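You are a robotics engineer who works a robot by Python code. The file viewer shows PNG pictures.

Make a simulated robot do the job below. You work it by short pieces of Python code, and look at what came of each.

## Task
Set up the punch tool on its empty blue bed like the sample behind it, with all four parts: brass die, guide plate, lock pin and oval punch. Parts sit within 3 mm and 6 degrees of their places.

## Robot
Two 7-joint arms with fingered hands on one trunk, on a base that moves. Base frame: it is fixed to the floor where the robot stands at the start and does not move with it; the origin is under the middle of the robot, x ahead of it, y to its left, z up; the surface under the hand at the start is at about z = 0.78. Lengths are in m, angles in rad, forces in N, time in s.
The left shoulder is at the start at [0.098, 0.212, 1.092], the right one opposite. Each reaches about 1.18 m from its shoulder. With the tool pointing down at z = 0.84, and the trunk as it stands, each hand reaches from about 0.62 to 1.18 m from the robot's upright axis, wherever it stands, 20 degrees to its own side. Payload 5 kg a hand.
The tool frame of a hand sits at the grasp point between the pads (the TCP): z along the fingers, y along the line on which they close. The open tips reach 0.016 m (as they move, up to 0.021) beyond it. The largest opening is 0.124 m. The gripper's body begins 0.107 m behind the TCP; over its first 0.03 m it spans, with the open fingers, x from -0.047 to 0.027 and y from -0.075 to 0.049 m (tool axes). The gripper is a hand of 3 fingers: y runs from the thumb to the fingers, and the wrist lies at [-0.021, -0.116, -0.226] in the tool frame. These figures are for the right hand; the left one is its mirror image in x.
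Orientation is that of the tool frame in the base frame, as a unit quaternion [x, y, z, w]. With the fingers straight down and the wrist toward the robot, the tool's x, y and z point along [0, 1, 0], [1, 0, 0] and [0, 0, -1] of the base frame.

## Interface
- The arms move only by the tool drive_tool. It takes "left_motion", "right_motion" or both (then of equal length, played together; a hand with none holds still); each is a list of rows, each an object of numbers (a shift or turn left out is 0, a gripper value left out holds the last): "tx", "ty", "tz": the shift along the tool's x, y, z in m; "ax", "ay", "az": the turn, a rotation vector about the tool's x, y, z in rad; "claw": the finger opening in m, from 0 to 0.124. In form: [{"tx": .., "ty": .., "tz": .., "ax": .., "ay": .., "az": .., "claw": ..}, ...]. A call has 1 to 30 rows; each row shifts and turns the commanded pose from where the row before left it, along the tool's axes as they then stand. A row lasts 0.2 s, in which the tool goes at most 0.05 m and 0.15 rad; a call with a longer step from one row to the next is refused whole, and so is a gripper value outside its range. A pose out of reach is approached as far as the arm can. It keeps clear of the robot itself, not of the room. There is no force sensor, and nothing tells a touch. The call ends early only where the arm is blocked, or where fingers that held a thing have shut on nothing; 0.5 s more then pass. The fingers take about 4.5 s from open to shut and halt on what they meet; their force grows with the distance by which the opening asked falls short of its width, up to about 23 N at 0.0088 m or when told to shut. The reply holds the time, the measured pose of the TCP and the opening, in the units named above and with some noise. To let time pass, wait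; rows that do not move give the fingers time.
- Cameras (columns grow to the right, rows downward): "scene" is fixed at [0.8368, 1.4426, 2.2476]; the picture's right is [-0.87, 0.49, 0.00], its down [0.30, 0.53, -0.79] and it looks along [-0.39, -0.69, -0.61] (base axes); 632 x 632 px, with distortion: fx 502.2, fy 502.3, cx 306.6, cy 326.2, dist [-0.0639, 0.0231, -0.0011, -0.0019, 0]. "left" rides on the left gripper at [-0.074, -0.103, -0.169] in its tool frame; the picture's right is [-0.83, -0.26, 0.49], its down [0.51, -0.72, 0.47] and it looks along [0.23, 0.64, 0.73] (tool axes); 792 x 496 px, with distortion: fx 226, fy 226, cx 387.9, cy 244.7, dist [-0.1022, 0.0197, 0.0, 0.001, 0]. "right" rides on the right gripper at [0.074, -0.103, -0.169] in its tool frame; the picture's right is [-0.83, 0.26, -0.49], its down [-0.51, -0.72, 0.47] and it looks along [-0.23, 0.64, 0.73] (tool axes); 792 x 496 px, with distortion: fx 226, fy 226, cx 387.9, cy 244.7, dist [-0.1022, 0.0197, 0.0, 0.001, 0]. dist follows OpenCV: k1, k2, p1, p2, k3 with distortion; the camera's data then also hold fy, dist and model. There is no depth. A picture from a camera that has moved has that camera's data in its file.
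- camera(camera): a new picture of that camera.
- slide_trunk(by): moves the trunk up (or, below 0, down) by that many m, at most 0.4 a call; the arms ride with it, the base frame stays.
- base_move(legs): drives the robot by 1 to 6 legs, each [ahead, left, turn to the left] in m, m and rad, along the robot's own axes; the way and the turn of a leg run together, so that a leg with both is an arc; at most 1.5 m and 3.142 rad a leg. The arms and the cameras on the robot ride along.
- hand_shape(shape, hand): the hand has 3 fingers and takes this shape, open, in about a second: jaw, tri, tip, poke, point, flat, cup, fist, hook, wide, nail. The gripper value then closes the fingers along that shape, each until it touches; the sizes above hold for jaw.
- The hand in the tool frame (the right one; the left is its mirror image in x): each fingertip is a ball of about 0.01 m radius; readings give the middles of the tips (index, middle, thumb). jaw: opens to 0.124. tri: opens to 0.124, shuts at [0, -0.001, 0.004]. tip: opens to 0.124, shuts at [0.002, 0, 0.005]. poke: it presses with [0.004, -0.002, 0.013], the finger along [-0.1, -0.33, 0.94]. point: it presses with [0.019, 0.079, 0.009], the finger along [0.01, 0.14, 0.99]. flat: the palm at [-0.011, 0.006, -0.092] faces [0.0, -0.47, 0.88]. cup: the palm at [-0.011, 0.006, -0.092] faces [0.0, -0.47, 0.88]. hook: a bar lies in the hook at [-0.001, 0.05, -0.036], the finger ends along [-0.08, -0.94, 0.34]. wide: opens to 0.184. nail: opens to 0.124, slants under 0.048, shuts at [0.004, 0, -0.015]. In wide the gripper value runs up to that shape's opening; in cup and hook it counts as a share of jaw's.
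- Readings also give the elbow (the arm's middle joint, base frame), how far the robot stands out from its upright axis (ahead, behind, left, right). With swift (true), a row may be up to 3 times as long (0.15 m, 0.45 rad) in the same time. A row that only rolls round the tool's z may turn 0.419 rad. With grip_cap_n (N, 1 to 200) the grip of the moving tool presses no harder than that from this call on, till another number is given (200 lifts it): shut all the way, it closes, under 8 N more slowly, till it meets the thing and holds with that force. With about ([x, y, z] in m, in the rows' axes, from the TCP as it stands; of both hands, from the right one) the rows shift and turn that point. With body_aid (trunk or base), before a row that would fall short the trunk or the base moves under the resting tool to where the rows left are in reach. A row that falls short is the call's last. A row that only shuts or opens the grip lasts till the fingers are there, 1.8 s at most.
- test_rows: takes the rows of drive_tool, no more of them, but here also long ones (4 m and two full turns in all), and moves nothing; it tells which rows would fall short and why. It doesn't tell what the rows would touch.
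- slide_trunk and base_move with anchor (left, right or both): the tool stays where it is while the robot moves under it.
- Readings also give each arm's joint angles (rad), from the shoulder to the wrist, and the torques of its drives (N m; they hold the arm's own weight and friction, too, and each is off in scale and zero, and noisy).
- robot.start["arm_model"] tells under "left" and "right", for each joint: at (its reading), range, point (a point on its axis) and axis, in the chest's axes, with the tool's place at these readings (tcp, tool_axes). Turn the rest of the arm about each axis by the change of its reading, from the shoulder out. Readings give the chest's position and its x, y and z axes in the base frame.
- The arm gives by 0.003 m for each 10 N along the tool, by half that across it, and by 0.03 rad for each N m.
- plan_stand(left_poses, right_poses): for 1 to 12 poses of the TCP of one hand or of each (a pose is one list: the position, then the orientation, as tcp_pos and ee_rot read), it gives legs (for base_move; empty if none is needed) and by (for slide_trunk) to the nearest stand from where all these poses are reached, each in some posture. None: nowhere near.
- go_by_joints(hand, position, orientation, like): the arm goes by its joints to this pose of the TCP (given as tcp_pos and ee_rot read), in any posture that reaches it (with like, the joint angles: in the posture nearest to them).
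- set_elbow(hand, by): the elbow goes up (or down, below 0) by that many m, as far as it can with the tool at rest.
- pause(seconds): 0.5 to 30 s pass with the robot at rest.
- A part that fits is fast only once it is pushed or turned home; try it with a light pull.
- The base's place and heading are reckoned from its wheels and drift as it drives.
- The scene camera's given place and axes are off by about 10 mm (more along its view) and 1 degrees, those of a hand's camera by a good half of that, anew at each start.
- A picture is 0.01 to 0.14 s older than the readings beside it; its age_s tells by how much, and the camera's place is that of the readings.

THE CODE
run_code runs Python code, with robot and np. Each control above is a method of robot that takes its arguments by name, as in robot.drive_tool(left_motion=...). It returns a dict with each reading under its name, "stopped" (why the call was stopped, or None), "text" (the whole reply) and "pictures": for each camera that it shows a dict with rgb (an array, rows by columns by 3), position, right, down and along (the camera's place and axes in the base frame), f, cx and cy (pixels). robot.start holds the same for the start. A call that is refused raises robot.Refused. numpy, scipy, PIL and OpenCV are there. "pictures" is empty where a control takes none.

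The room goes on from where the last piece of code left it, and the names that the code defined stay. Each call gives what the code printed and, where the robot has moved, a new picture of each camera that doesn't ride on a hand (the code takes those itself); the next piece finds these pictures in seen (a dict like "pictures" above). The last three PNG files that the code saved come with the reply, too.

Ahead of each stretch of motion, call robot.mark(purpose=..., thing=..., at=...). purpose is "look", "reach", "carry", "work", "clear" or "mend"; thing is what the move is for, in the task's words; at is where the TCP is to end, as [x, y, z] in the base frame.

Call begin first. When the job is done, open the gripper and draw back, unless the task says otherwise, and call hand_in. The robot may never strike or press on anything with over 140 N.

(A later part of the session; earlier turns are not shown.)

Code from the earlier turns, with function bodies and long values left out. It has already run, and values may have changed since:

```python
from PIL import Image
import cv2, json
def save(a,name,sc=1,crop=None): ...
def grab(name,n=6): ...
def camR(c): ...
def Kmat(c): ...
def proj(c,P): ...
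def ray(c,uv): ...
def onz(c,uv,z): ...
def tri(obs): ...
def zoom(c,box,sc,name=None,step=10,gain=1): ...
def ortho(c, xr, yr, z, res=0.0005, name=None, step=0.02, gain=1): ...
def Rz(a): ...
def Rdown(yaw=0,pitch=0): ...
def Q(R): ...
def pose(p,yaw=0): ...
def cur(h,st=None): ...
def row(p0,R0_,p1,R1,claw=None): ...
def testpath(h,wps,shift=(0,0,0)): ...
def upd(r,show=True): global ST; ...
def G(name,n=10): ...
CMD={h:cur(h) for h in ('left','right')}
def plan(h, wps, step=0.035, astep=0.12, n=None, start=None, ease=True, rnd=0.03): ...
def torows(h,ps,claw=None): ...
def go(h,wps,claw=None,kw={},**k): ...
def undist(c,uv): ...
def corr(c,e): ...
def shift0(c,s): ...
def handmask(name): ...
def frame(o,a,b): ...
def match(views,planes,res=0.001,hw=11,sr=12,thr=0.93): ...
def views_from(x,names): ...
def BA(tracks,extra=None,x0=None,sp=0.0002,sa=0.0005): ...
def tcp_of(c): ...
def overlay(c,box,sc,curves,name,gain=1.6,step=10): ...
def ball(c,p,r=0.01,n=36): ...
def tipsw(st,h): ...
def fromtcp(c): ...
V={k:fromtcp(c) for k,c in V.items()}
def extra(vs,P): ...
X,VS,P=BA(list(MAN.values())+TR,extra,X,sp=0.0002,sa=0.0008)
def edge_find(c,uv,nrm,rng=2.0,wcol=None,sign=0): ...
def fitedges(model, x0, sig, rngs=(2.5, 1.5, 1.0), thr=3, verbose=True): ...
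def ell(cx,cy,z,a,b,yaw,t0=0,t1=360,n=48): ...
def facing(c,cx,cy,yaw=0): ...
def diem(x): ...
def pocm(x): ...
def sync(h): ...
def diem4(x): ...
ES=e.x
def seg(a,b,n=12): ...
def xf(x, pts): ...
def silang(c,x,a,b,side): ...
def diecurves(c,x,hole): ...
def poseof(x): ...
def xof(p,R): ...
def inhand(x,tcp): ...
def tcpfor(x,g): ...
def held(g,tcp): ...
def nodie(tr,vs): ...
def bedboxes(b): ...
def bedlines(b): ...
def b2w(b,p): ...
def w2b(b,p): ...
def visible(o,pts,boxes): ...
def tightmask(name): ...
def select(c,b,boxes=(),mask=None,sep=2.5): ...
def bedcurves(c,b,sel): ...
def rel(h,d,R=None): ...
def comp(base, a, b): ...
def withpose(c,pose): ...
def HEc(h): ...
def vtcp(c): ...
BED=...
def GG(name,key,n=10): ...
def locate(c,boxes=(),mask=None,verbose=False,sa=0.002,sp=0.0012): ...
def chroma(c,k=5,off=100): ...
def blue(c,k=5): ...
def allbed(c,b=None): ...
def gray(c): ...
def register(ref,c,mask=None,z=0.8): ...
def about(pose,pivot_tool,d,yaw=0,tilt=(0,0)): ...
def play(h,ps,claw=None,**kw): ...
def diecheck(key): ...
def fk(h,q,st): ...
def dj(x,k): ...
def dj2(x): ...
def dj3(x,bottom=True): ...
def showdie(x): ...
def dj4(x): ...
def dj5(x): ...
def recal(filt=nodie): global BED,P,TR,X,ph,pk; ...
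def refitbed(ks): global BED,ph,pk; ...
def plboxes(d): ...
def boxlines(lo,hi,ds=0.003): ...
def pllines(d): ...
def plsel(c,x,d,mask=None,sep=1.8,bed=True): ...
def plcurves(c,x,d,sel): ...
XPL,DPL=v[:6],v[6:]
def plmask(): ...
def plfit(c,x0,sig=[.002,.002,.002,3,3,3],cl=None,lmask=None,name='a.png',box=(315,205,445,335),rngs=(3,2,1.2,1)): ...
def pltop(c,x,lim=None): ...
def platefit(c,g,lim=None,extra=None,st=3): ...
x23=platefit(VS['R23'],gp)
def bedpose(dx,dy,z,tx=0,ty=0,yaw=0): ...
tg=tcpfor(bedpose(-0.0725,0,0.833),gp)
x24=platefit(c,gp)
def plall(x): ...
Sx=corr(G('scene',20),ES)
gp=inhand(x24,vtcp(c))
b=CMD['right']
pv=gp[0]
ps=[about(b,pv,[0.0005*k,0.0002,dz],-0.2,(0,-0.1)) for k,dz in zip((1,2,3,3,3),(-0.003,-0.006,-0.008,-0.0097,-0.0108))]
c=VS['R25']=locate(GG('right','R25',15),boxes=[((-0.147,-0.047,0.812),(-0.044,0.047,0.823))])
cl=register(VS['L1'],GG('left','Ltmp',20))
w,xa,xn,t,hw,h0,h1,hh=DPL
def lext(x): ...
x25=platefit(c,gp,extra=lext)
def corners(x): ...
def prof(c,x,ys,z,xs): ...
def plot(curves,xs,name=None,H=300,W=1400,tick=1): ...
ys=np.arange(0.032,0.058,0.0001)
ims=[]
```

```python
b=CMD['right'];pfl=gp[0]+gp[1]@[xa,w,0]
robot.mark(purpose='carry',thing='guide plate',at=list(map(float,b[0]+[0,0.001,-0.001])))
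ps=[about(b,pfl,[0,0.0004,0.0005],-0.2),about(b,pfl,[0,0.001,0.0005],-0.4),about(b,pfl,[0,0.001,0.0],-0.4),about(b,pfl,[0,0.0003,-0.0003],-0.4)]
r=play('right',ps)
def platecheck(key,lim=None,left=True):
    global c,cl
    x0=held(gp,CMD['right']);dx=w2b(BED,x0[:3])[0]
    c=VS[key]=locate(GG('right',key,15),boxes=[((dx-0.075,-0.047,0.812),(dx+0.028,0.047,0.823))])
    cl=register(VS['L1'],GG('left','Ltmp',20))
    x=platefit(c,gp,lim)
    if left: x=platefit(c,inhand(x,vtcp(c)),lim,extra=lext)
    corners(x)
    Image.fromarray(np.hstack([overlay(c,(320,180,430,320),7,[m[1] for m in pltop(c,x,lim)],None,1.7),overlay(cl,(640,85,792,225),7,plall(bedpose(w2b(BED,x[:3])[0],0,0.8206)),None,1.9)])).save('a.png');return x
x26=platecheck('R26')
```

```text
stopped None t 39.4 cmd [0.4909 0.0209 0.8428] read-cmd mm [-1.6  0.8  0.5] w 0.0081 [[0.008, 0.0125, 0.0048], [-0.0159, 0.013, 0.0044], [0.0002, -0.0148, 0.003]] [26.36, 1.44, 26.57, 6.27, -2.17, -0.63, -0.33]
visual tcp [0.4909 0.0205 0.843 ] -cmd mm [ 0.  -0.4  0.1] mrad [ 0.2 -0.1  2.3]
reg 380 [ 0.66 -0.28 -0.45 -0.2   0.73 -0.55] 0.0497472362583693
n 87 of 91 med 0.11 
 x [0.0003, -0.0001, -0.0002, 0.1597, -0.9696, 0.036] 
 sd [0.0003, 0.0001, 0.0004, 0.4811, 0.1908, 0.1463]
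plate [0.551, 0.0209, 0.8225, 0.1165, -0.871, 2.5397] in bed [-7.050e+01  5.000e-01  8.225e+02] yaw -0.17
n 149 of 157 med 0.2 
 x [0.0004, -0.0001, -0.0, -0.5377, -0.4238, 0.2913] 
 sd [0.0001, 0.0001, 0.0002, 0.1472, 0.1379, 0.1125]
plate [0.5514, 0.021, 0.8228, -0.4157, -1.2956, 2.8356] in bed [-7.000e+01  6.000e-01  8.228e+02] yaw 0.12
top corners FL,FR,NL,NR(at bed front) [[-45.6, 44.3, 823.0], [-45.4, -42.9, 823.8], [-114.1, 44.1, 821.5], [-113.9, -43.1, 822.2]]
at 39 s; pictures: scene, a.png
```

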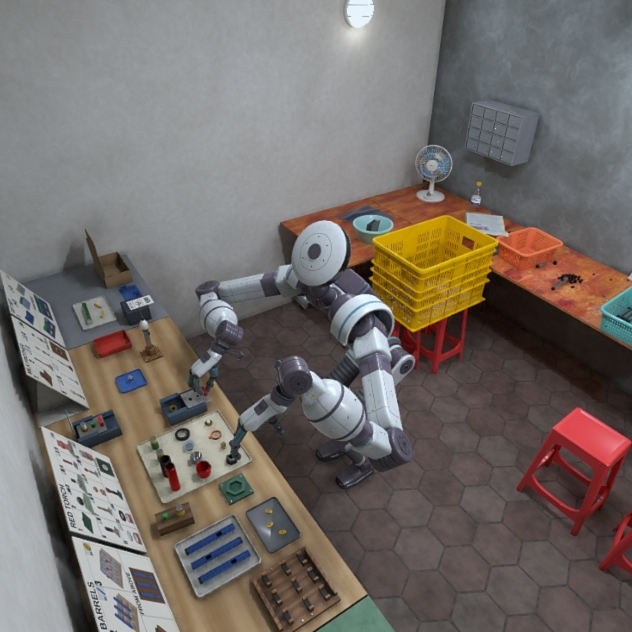

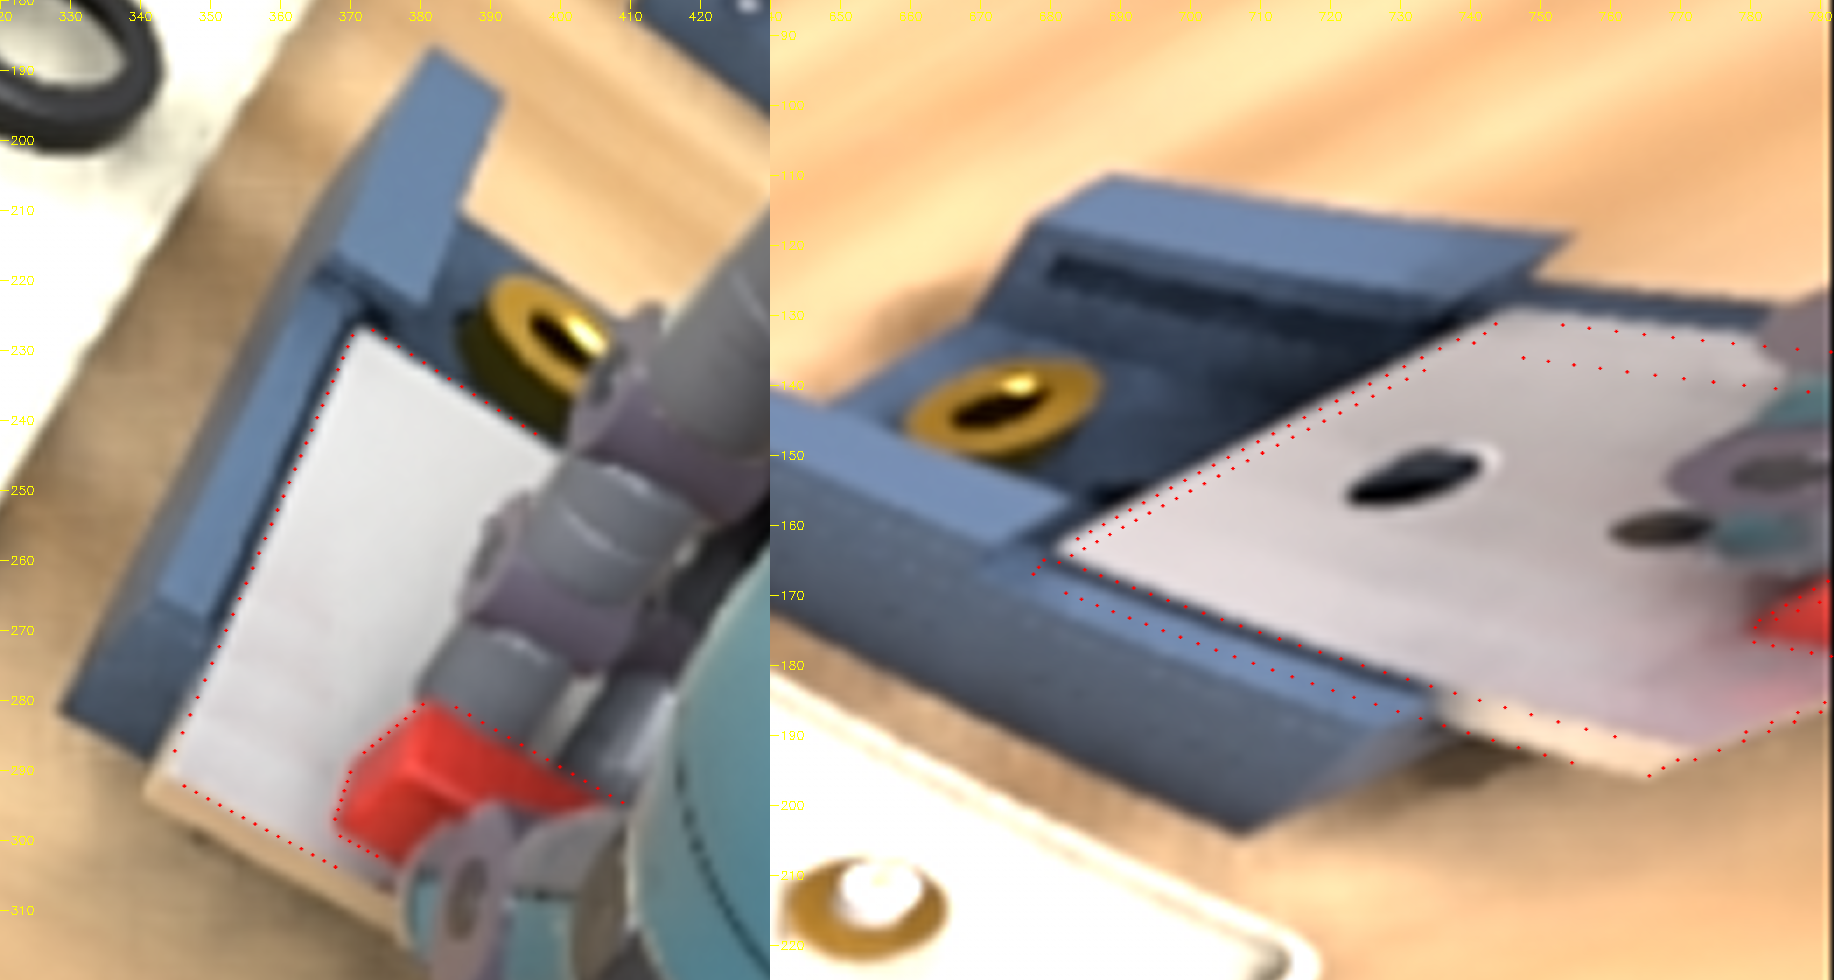

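```python
gp=inhand(x26,vtcp(c));b=CMD['right'];pe=gp[0]+gp[1]@[-0.044,0,-0.008];M=Rz(BED[2])
robot.mark(purpose='work',thing='guide plate',at=list(map(float,b[0]+M@[0.071,0,0])))
ps=[about(b,pe,M@[dx,-0.0003,0.0002],0,(0,ty)) for dx,ty in[(0.001,0.6),(0.003,1.1),(0.007,1.1),(0.012,1.1),(0.018,1.1),(0.024,1.1)]]
r=play('right',ps)
def lext(x):
    dx=w2b(BED,x[:3])[0];lim=min(xa-.004,-0.05-dx)
    return [(cl,xf(x,seg((xa,0.022,0),(xa,-0.032,0),24))),(cl,xf(x,seg((lim,w,0),(xn+.004,w,0),20))),(cl,xf(x,seg((xn,w-.002,0),(xn,w-.02,0),10)))]
x27=platecheck('R27',lim=-0.003)
```

```text
stopped None t 41.0 cmd [0.5154 0.0217 0.8434] read-cmd mm [-0.2  1.7  1.6] w 0.0084 [[0.0081, 0.0119, 0.0053], [-0.0163, 0.014, 0.0038], [0.0002, -0.0148, 0.003]] [27.53, 0.1, 26.88, 5.64, -2.46, -0.87, -0.32]
visual tcp [0.5141 0.022  0.8441] -cmd mm [-1.3  0.3  0.7] mrad [ 0.6 -0.5  2.7]
reg 372 [ 0.75 -0.41 -0.13 -0.12  0.65 -0.67] 0.05010280900438602
n 76 of 77 med 0.1 
 x [-0.0005, 0.0, -0.0001, 0.7414, -4.8059, 0.7779] 
 sd [0.0003, 0.0001, 0.0004, 0.5946, 0.9365, 0.2699]
plate [0.5747, 0.0236, 0.8279, 0.3798, -5.0209, 3.6195] in bed [-46.7   2.1 827.9] yaw 0.91
n 129 of 131 med 0.17 
 x [0.0005, -0.0001, -0.0005, -0.6609, 3.322, -0.5337] 
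 sd [0.0002, 0.0001, 0.0003, 0.3785, 0.2072, 0.1643]
plate [0.5746, 0.0228, 0.8238, -0.3117, -1.6991, 3.1042] in bed [-46.8   1.3 823.8] yaw 0.39
top corners FL,FR,NL,NR(at bed front) [[-22.6, 45.0, 824.2], [-22.1, -42.2, 824.8], [-91.1, 44.5, 822.2], [-90.5, -42.7, 822.8]]
at 41 s; pictures: scene, a.png
```

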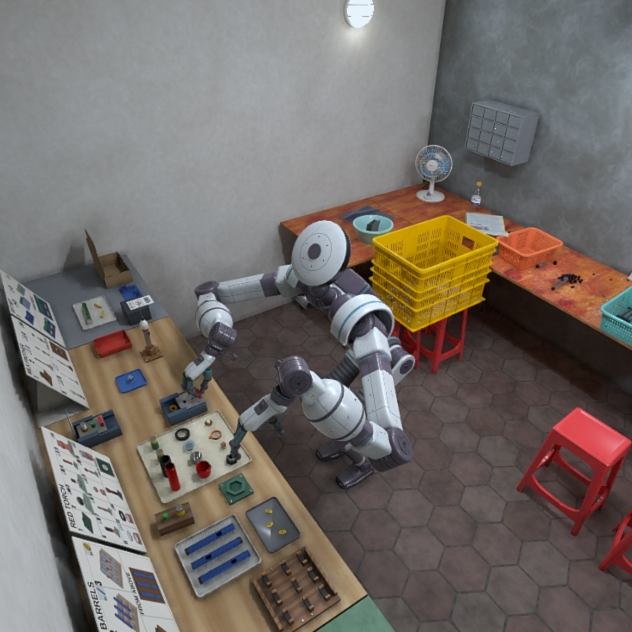

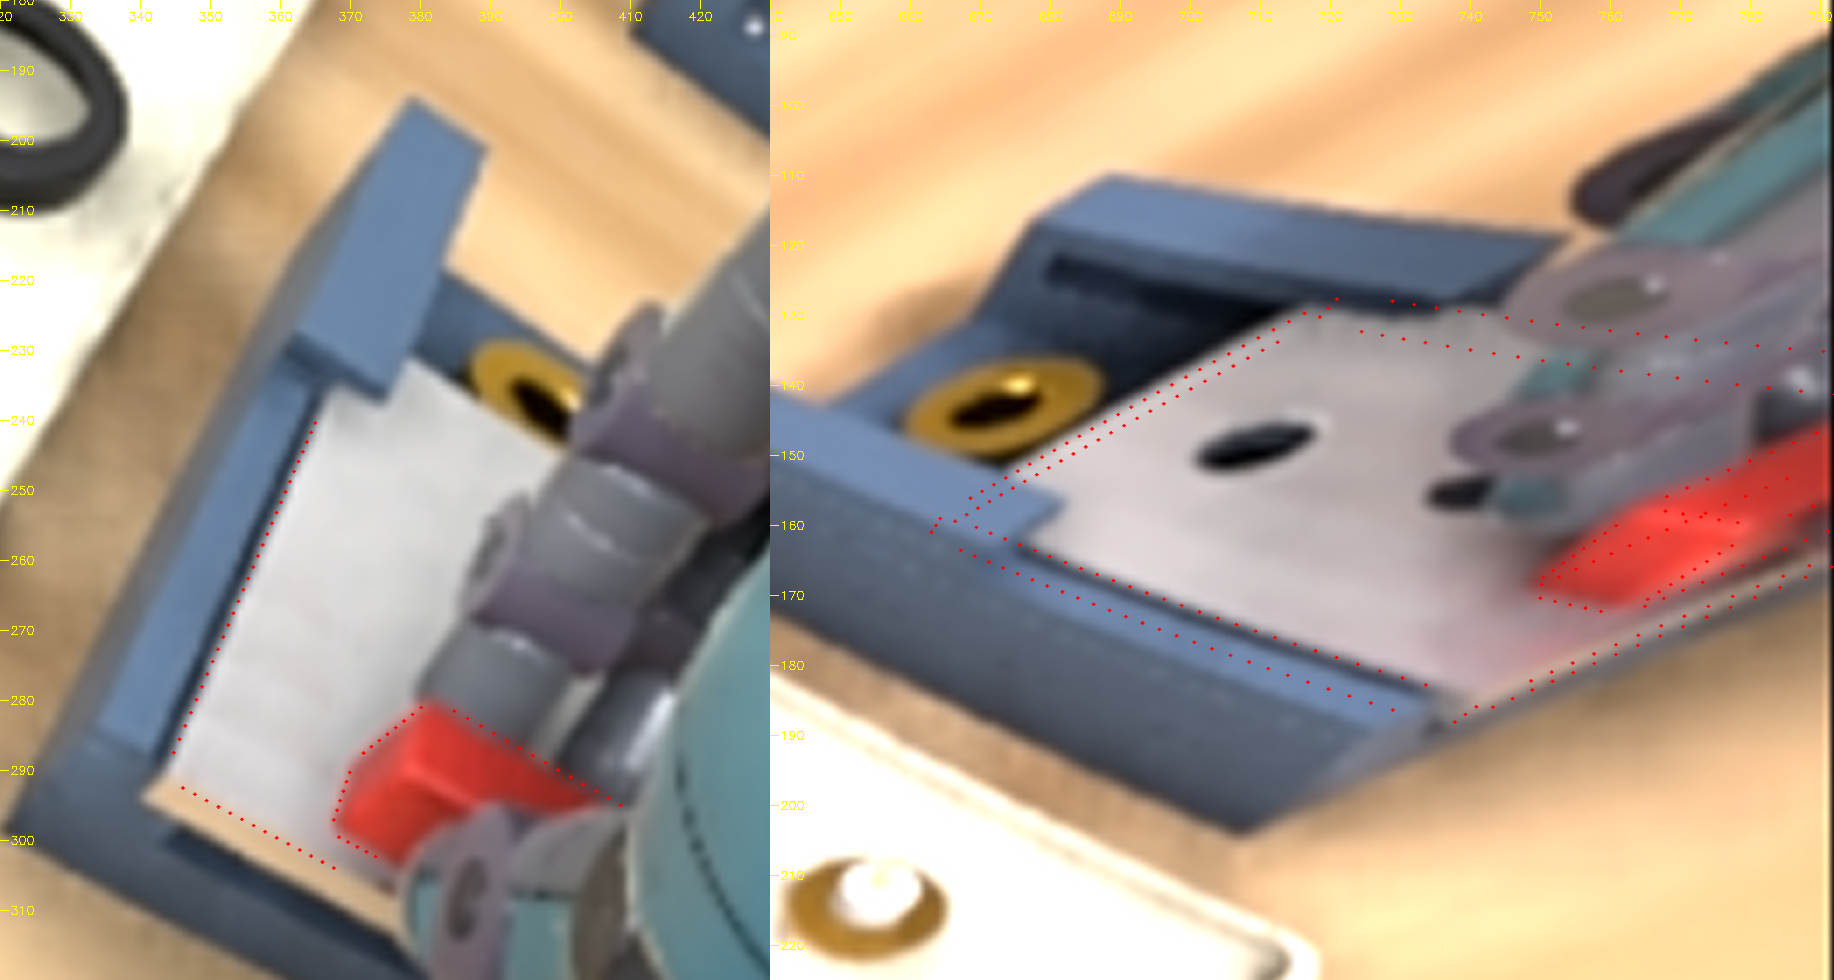

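```python
b=CMD['right']
ps=[about(b,pe,M@[dx,-0.0002,0.0001]) for dx in(0.005,0.013,0.022,0.031,0.038,0.043,0.046,0.048,0.0492)]
r=play('right',ps)
c=VS['R28']=locate(GG('right','R28',15),boxes=[((-0.075,-0.047,0.812),(0.028,0.047,0.823))]);cl=register(VS['L1'],GG('left','Ltmp',20))
def plin(v,cs):
    x=bedpose(v[0],v[1],v[2],0,0,v[3]);out=[]
    for cc in cs:
        if cc['name']=='right':out+=pltop(cc,x,-0.047)
        else:out+=[(cc,xf(x,seg((-0.05,w,0),(xn+.004,w,0),12))),(cc,xf(x,seg((xn,w-.002,0),(xn,w-.02,0),10))),(cc,xf(x,seg((xa,0.022,0),(xa,-0.025,0),20)))]
    return out
v=fitedges(lambda v:plin(v,[c,cl]),[0,0.0004,0.8215,0],[.003,.001,.001,.4]);print(v*1e3)
x28=bedpose(v[0],v[1],v[2],0,0,v[3])
Image.fromarray(np.hstack([overlay(c,(320,190,430,330),7,[m[1] for m in plin(v,[c])],None,1.7),overlay(cl,(615,75,767,215),7,[m[1] for m in plin(v,[cl])],None,1.9)])).save('a.png')
```

```text
stopped None t 43.1 cmd [0.5646 0.0238 0.8435] read-cmd mm [-2.3  0.4  1.5] w 0.0083 [[0.0081, 0.0119, 0.0053], [-0.0162, 0.0122, 0.0041], [0.0002, -0.0148, 0.003]] [30.88, 0.7, 29.8, 2.64, -3.95, -1.4, -0.26]
visual tcp [0.5625 0.0235 0.8434] -cmd mm [-2.  -0.3 -0. ] mrad [ 1.2 -0.6  3.2]
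reg 348 [ 1.15 -0.66 -0.41 -0.07  1.11 -1.53] 0.06016560918985192
n 108 of 119 med 0.1 
 x [0.0008, 0.0008, 0.8217, 0.4646] 
 sd [0.0002, 0.0002, 0.0003, 0.2182]
[7.71401565e-01 7.58079843e-01 8.21728711e+02 4.64645936e+02]
at 43 s; pictures: scene, a.png
```

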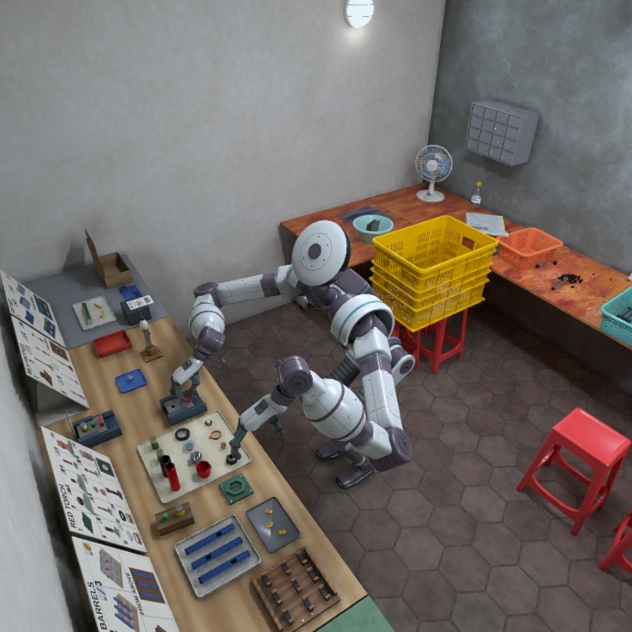

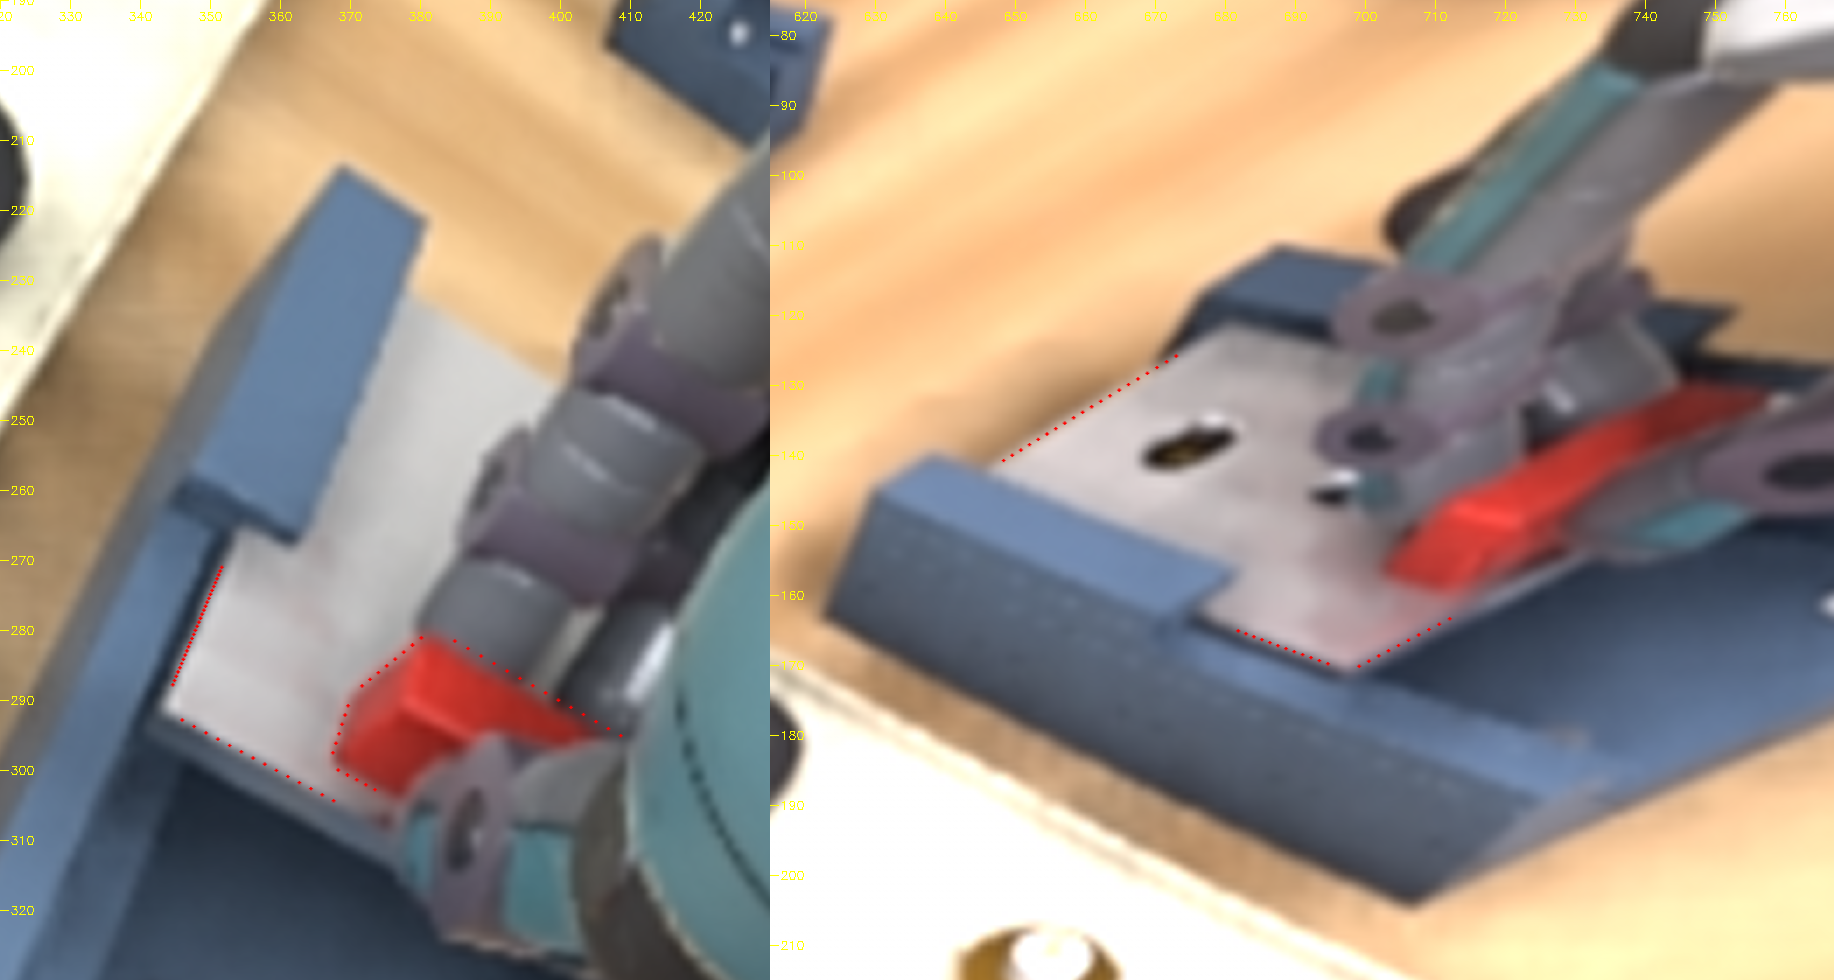

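```python
b=CMD['right']
robot.mark(purpose='clear',thing='guide plate',at=[0.60,-0.20,0.87])
p1=(b[0]+[-0.0008,0,0],b[1])
r=play('right',[b,p1],claw=0.028)
pr_=plan('right',[(p1[0]+[0,0,0.05],b[1]),((0.60,-0.20,0.87),Rdown(10))],step=0.035,rnd=0.022)
pl_=plan('left',[((0.705,0.50,0.975),Rdown(-35))],n=len(pr_))
rr,rl=torows('right',pr_),torows('left',pl_,0.06)
print(robot.test_rows(right_motion=rr,left_motion=rl)['text'])
r=upd(robot.drive_tool(right_motion=rr,left_motion=rl));CMD['right']=pr_[-1];CMD['left']=pl_[-1]
c=GG('right','R29',20);cl=GG('left','L29',20)
save(c['rgb'],'r.png',2);save(cl['rgb'],'l.png',2)
```

```text
stopped None t 44.8 cmd [0.5638 0.0238 0.8435] read-cmd mm [-0.3 -0.   1.3] w 0.029 [[0.0081, 0.0231, 0.0055], [-0.0165, 0.023, 0.0053], [-0.0004, -0.0245, 0.0025]] [28.95, 1.25, 27.99, 6.39, -2.11, -0.67, -0.26]
every row is in reach
left fingertips at the last pose, as now bent (base frame): [[0.758, 0.451, 0.972], [0.772, 0.472, 0.971], [0.645, 0.54, 0.974]]
right fingertips at the last pose, as now bent (base frame): [[0.621, -0.187, 0.866], [0.626, -0.211, 0.866], [0.576, -0.204, 0.868]]
stopped: None t 47.1
left [0.7031 0.5002 0.9738] rot [  0.16   0.16 -34.87] w 0.0591 elbow [0.2433, 0.6099, 0.9645]
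right [ 0.5995 -0.1986  0.8708] rot [ 0.16 -0.16 10.14] w 0.0291 elbow [0.1721, -0.5341, 1.0039]
at 47 s; pictures: scene, r.png, l.png
```

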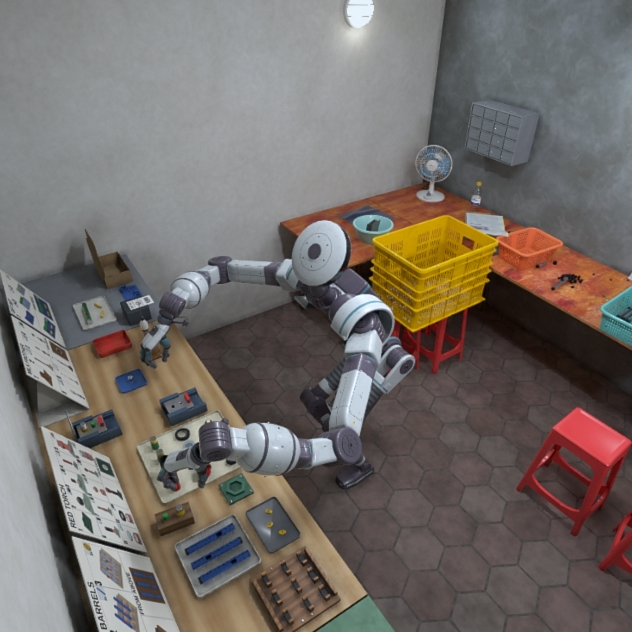

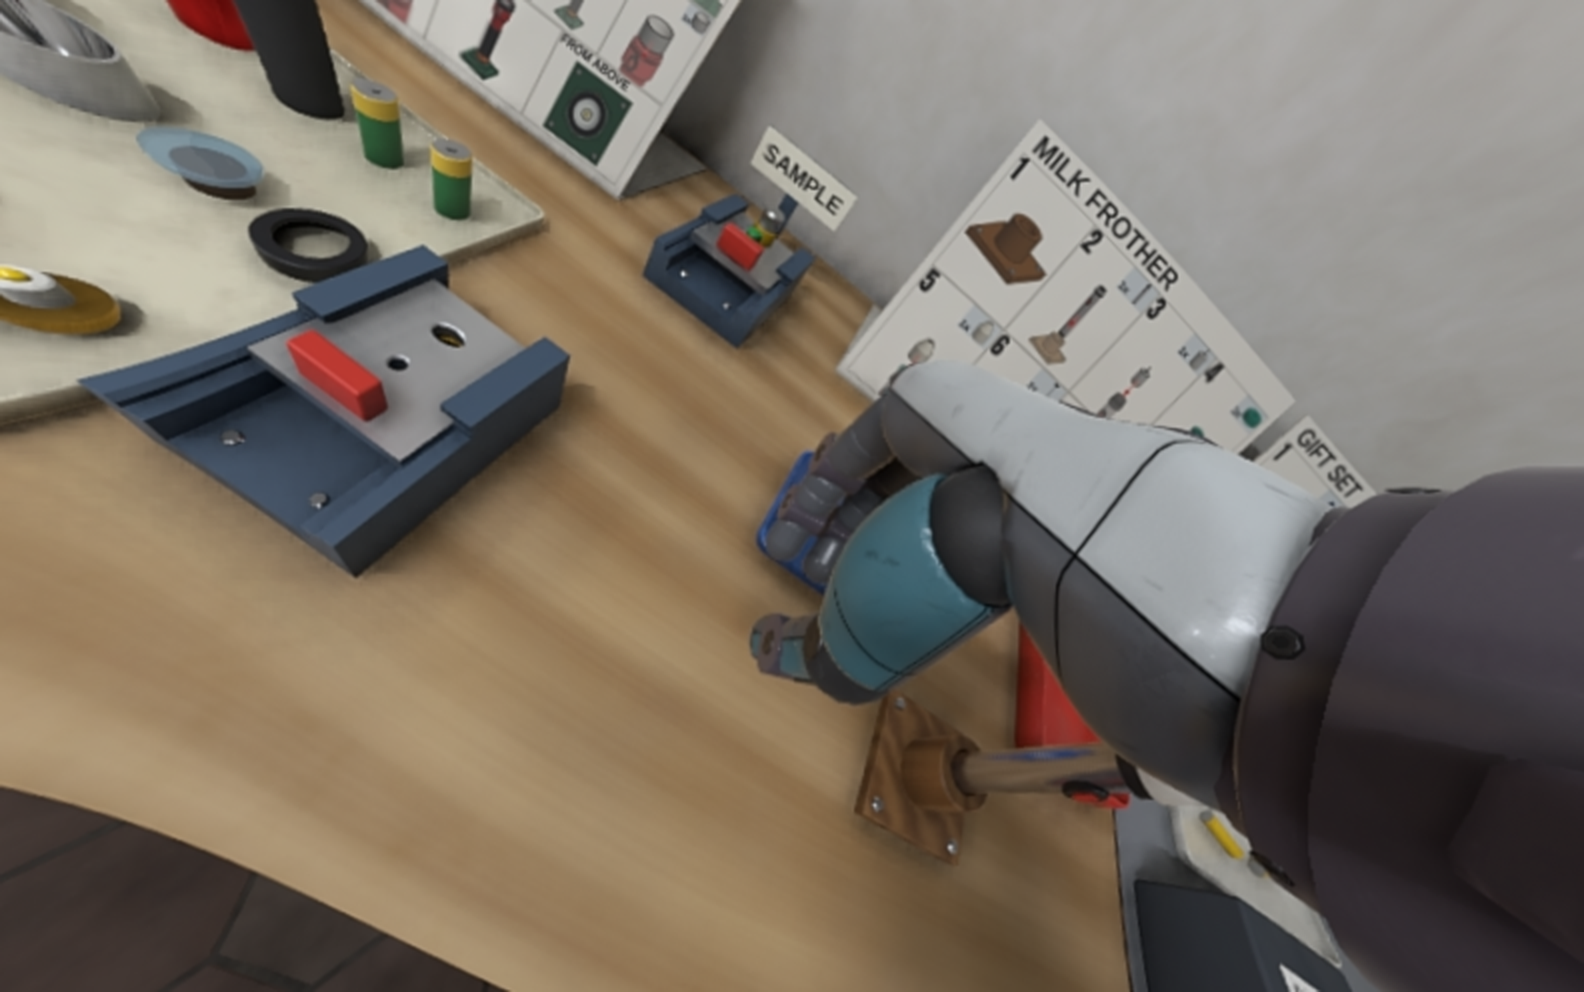

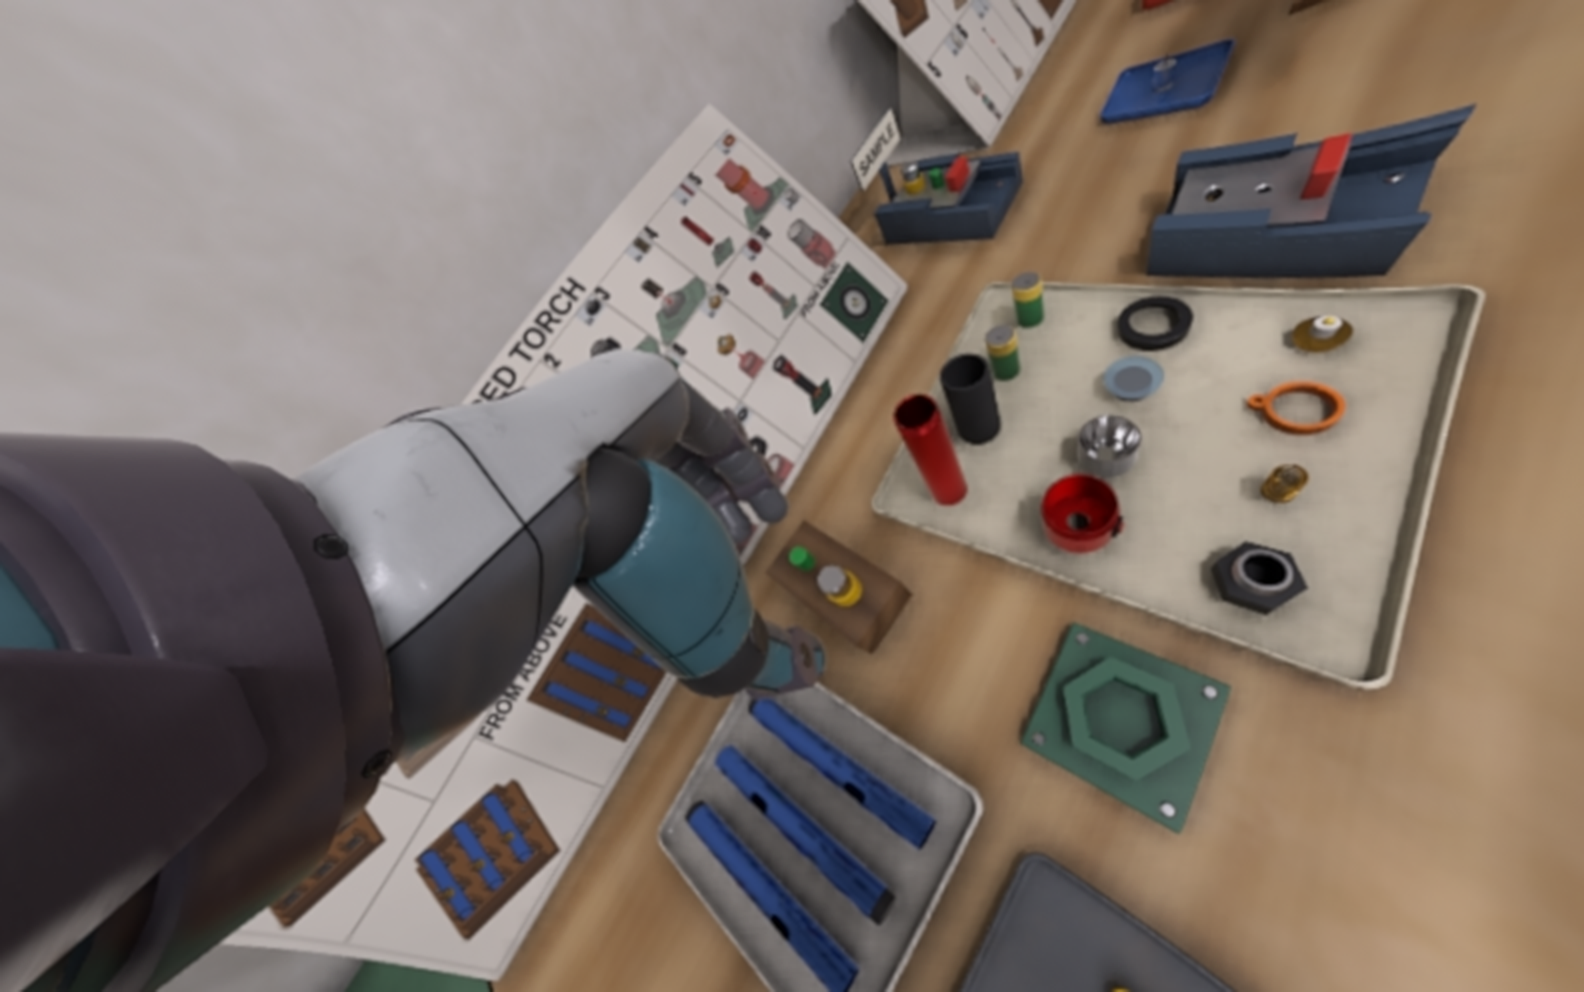

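```python
pp,e=tri([(VS['L0'],(435,272.3)),(VS['L29'],(399,278)),(VS['R1'],(129,96.5))]);print(pp,e)
robot.mark(purpose='reach',thing='lock pin',at=[float(pp[0]),float(pp[1]),0.838])
tg=(np.array([pp[0]-0.003,pp[1]-0.002,0.885]),Rdown(-60))
ps=plan('left',[tg],step=0.035)
t=robot.test_rows(left_motion=torows('left',ps+[(tg[0]-[0,0,0.05],tg[1]),(tg[0]+[0,0,0.01],tg[1]),(np.array([0.68,0.42,0.96]),Rdown(-70)),(np.array([0.589,0.022,0.9]),Rdown(-88)),(np.array([0.589,0.022,0.84]),Rdown(-88))]));print(t['text'])
if t['text'].startswith('every'):
    r=play('left',ps,claw=0.032)
    cl=GG('left','L30',20);save(cl['rgb'],'l.png',2);zoom(cl,(350,240,480,370),8,'a.png',gain=1.6)
```

```text
[0.7928664  0.47410646 0.83096881] [array([0.5, 0.1]), array([-0.4,  0.3]), array([ 0.1, -0.3])]
every row is in reach
left fingertips at the last pose, as now bent (base frame): [[0.583, -0.018, 0.836], [0.606, -0.018, 0.836], [0.588, 0.062, 0.837]]
stopped None t 48.6 cmd [0.7899 0.4721 0.885 ] read-cmd mm [-0.3  0.3 -0.3] w 0.0297 [[-0.0081, 0.0211, 0.0042], [0.0144, 0.024, 0.0039], [-0.0003, -0.0218, 0.002]] [68.03, 2.91, 7.14, 13.36, 1.78, 0.29, -0.04]
at 49 s; pictures: scene, l.png, a.png
```

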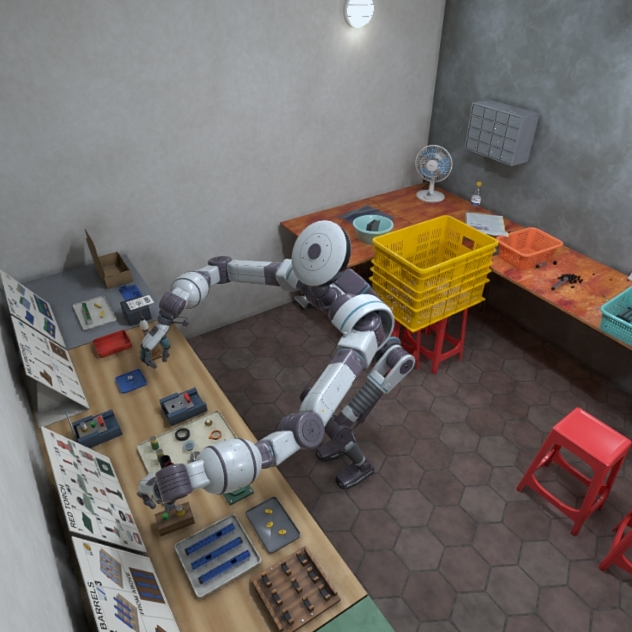

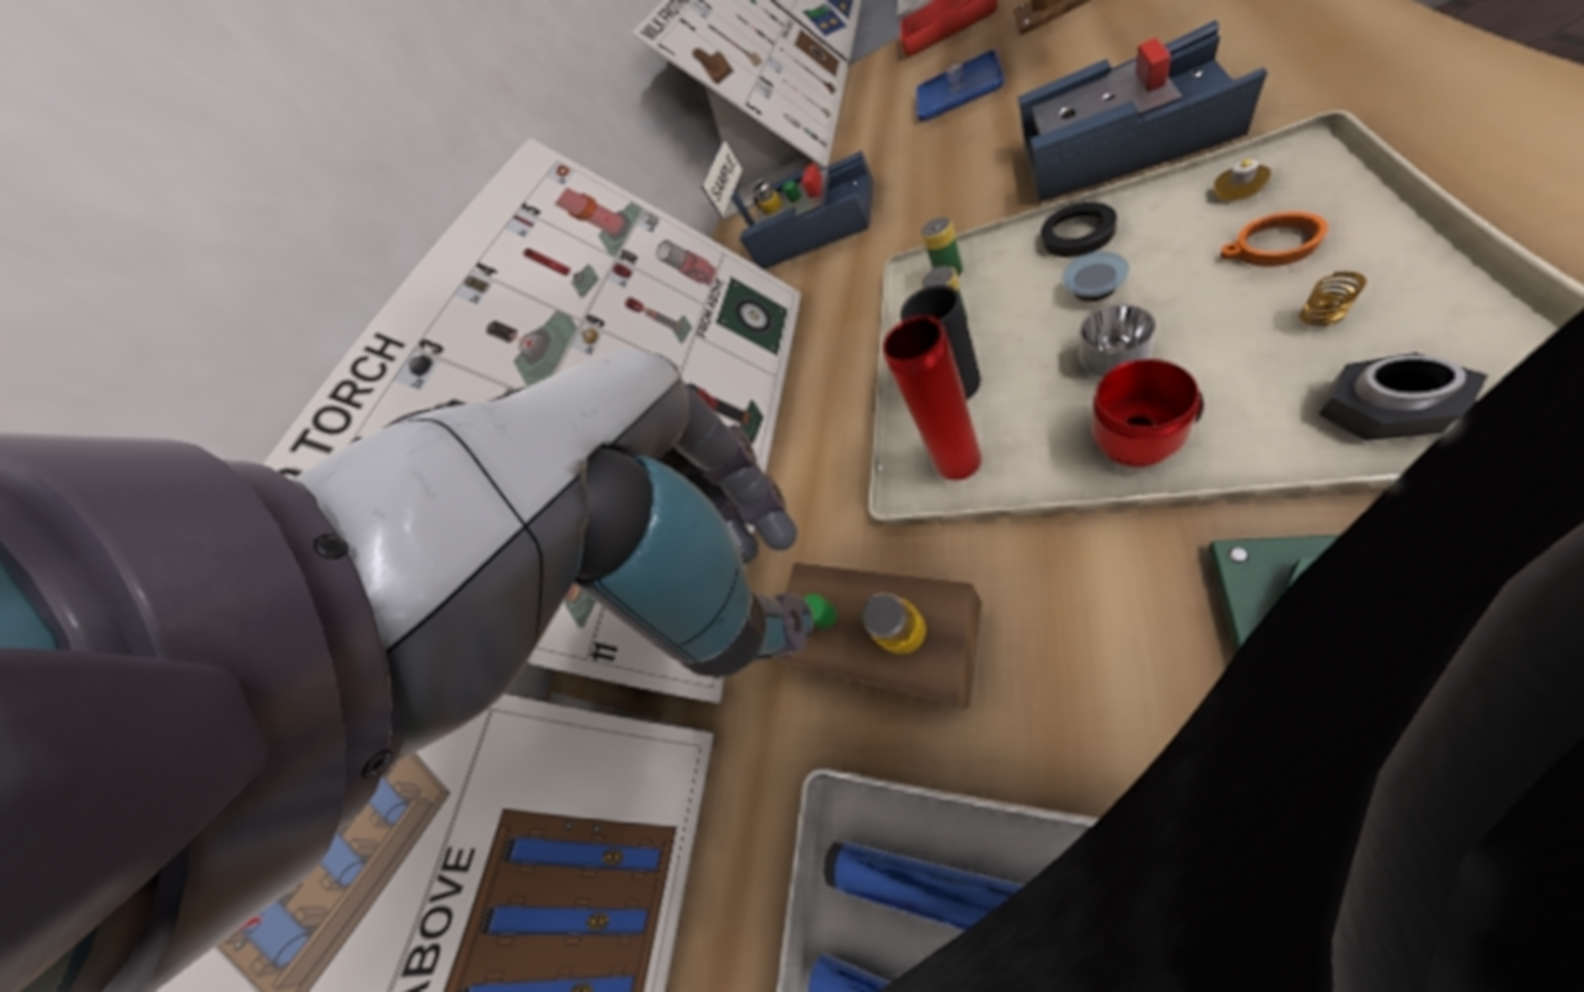

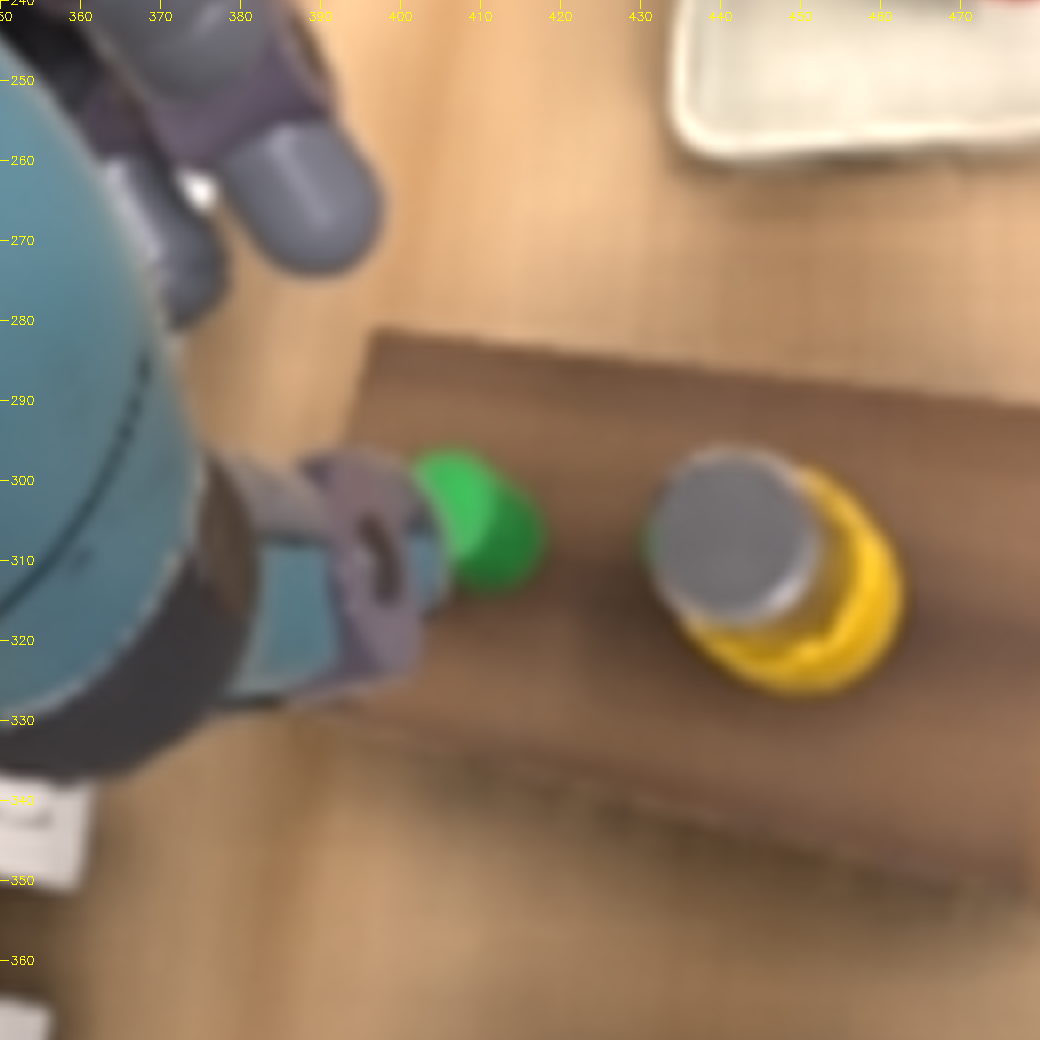

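```python
for k in('Ltmp','R21','R22','R25','R26','R27','R9','R7'):V.pop(k,None)
m=handmask('left');cv2.fillPoly(m,[np.array([(792,140),(680,240),(540,395),(430,496),(792,496)],np.int32)],0);V['L30']['mask']=VS['L30']['mask']=m
ims=[]
for k in('L1','L29','L30'):
    cc=VS[k];p,R=tcp_of(cc);T=tipsw(cc['st'],'left')[:2]+R[:,2]*0.0012
    ims.append(overlay(cc,(345,210,415,290),8,[ball(cc,t,0.0088) for t in T]+[(T,1)],None,gain=2));print(proj(cc,T))
Image.fromarray(np.hstack(ims)).save('a.png')
```

```text
[[376.45970422 232.16308226]
 [359.36598346 242.88760115]]
[[383.12551096 254.11394272]
 [365.28013907 263.86189134]]
[[386.63134878 267.26771121]
 [367.77449815 275.09908036]]
at 49 s; pictures: a.png
```

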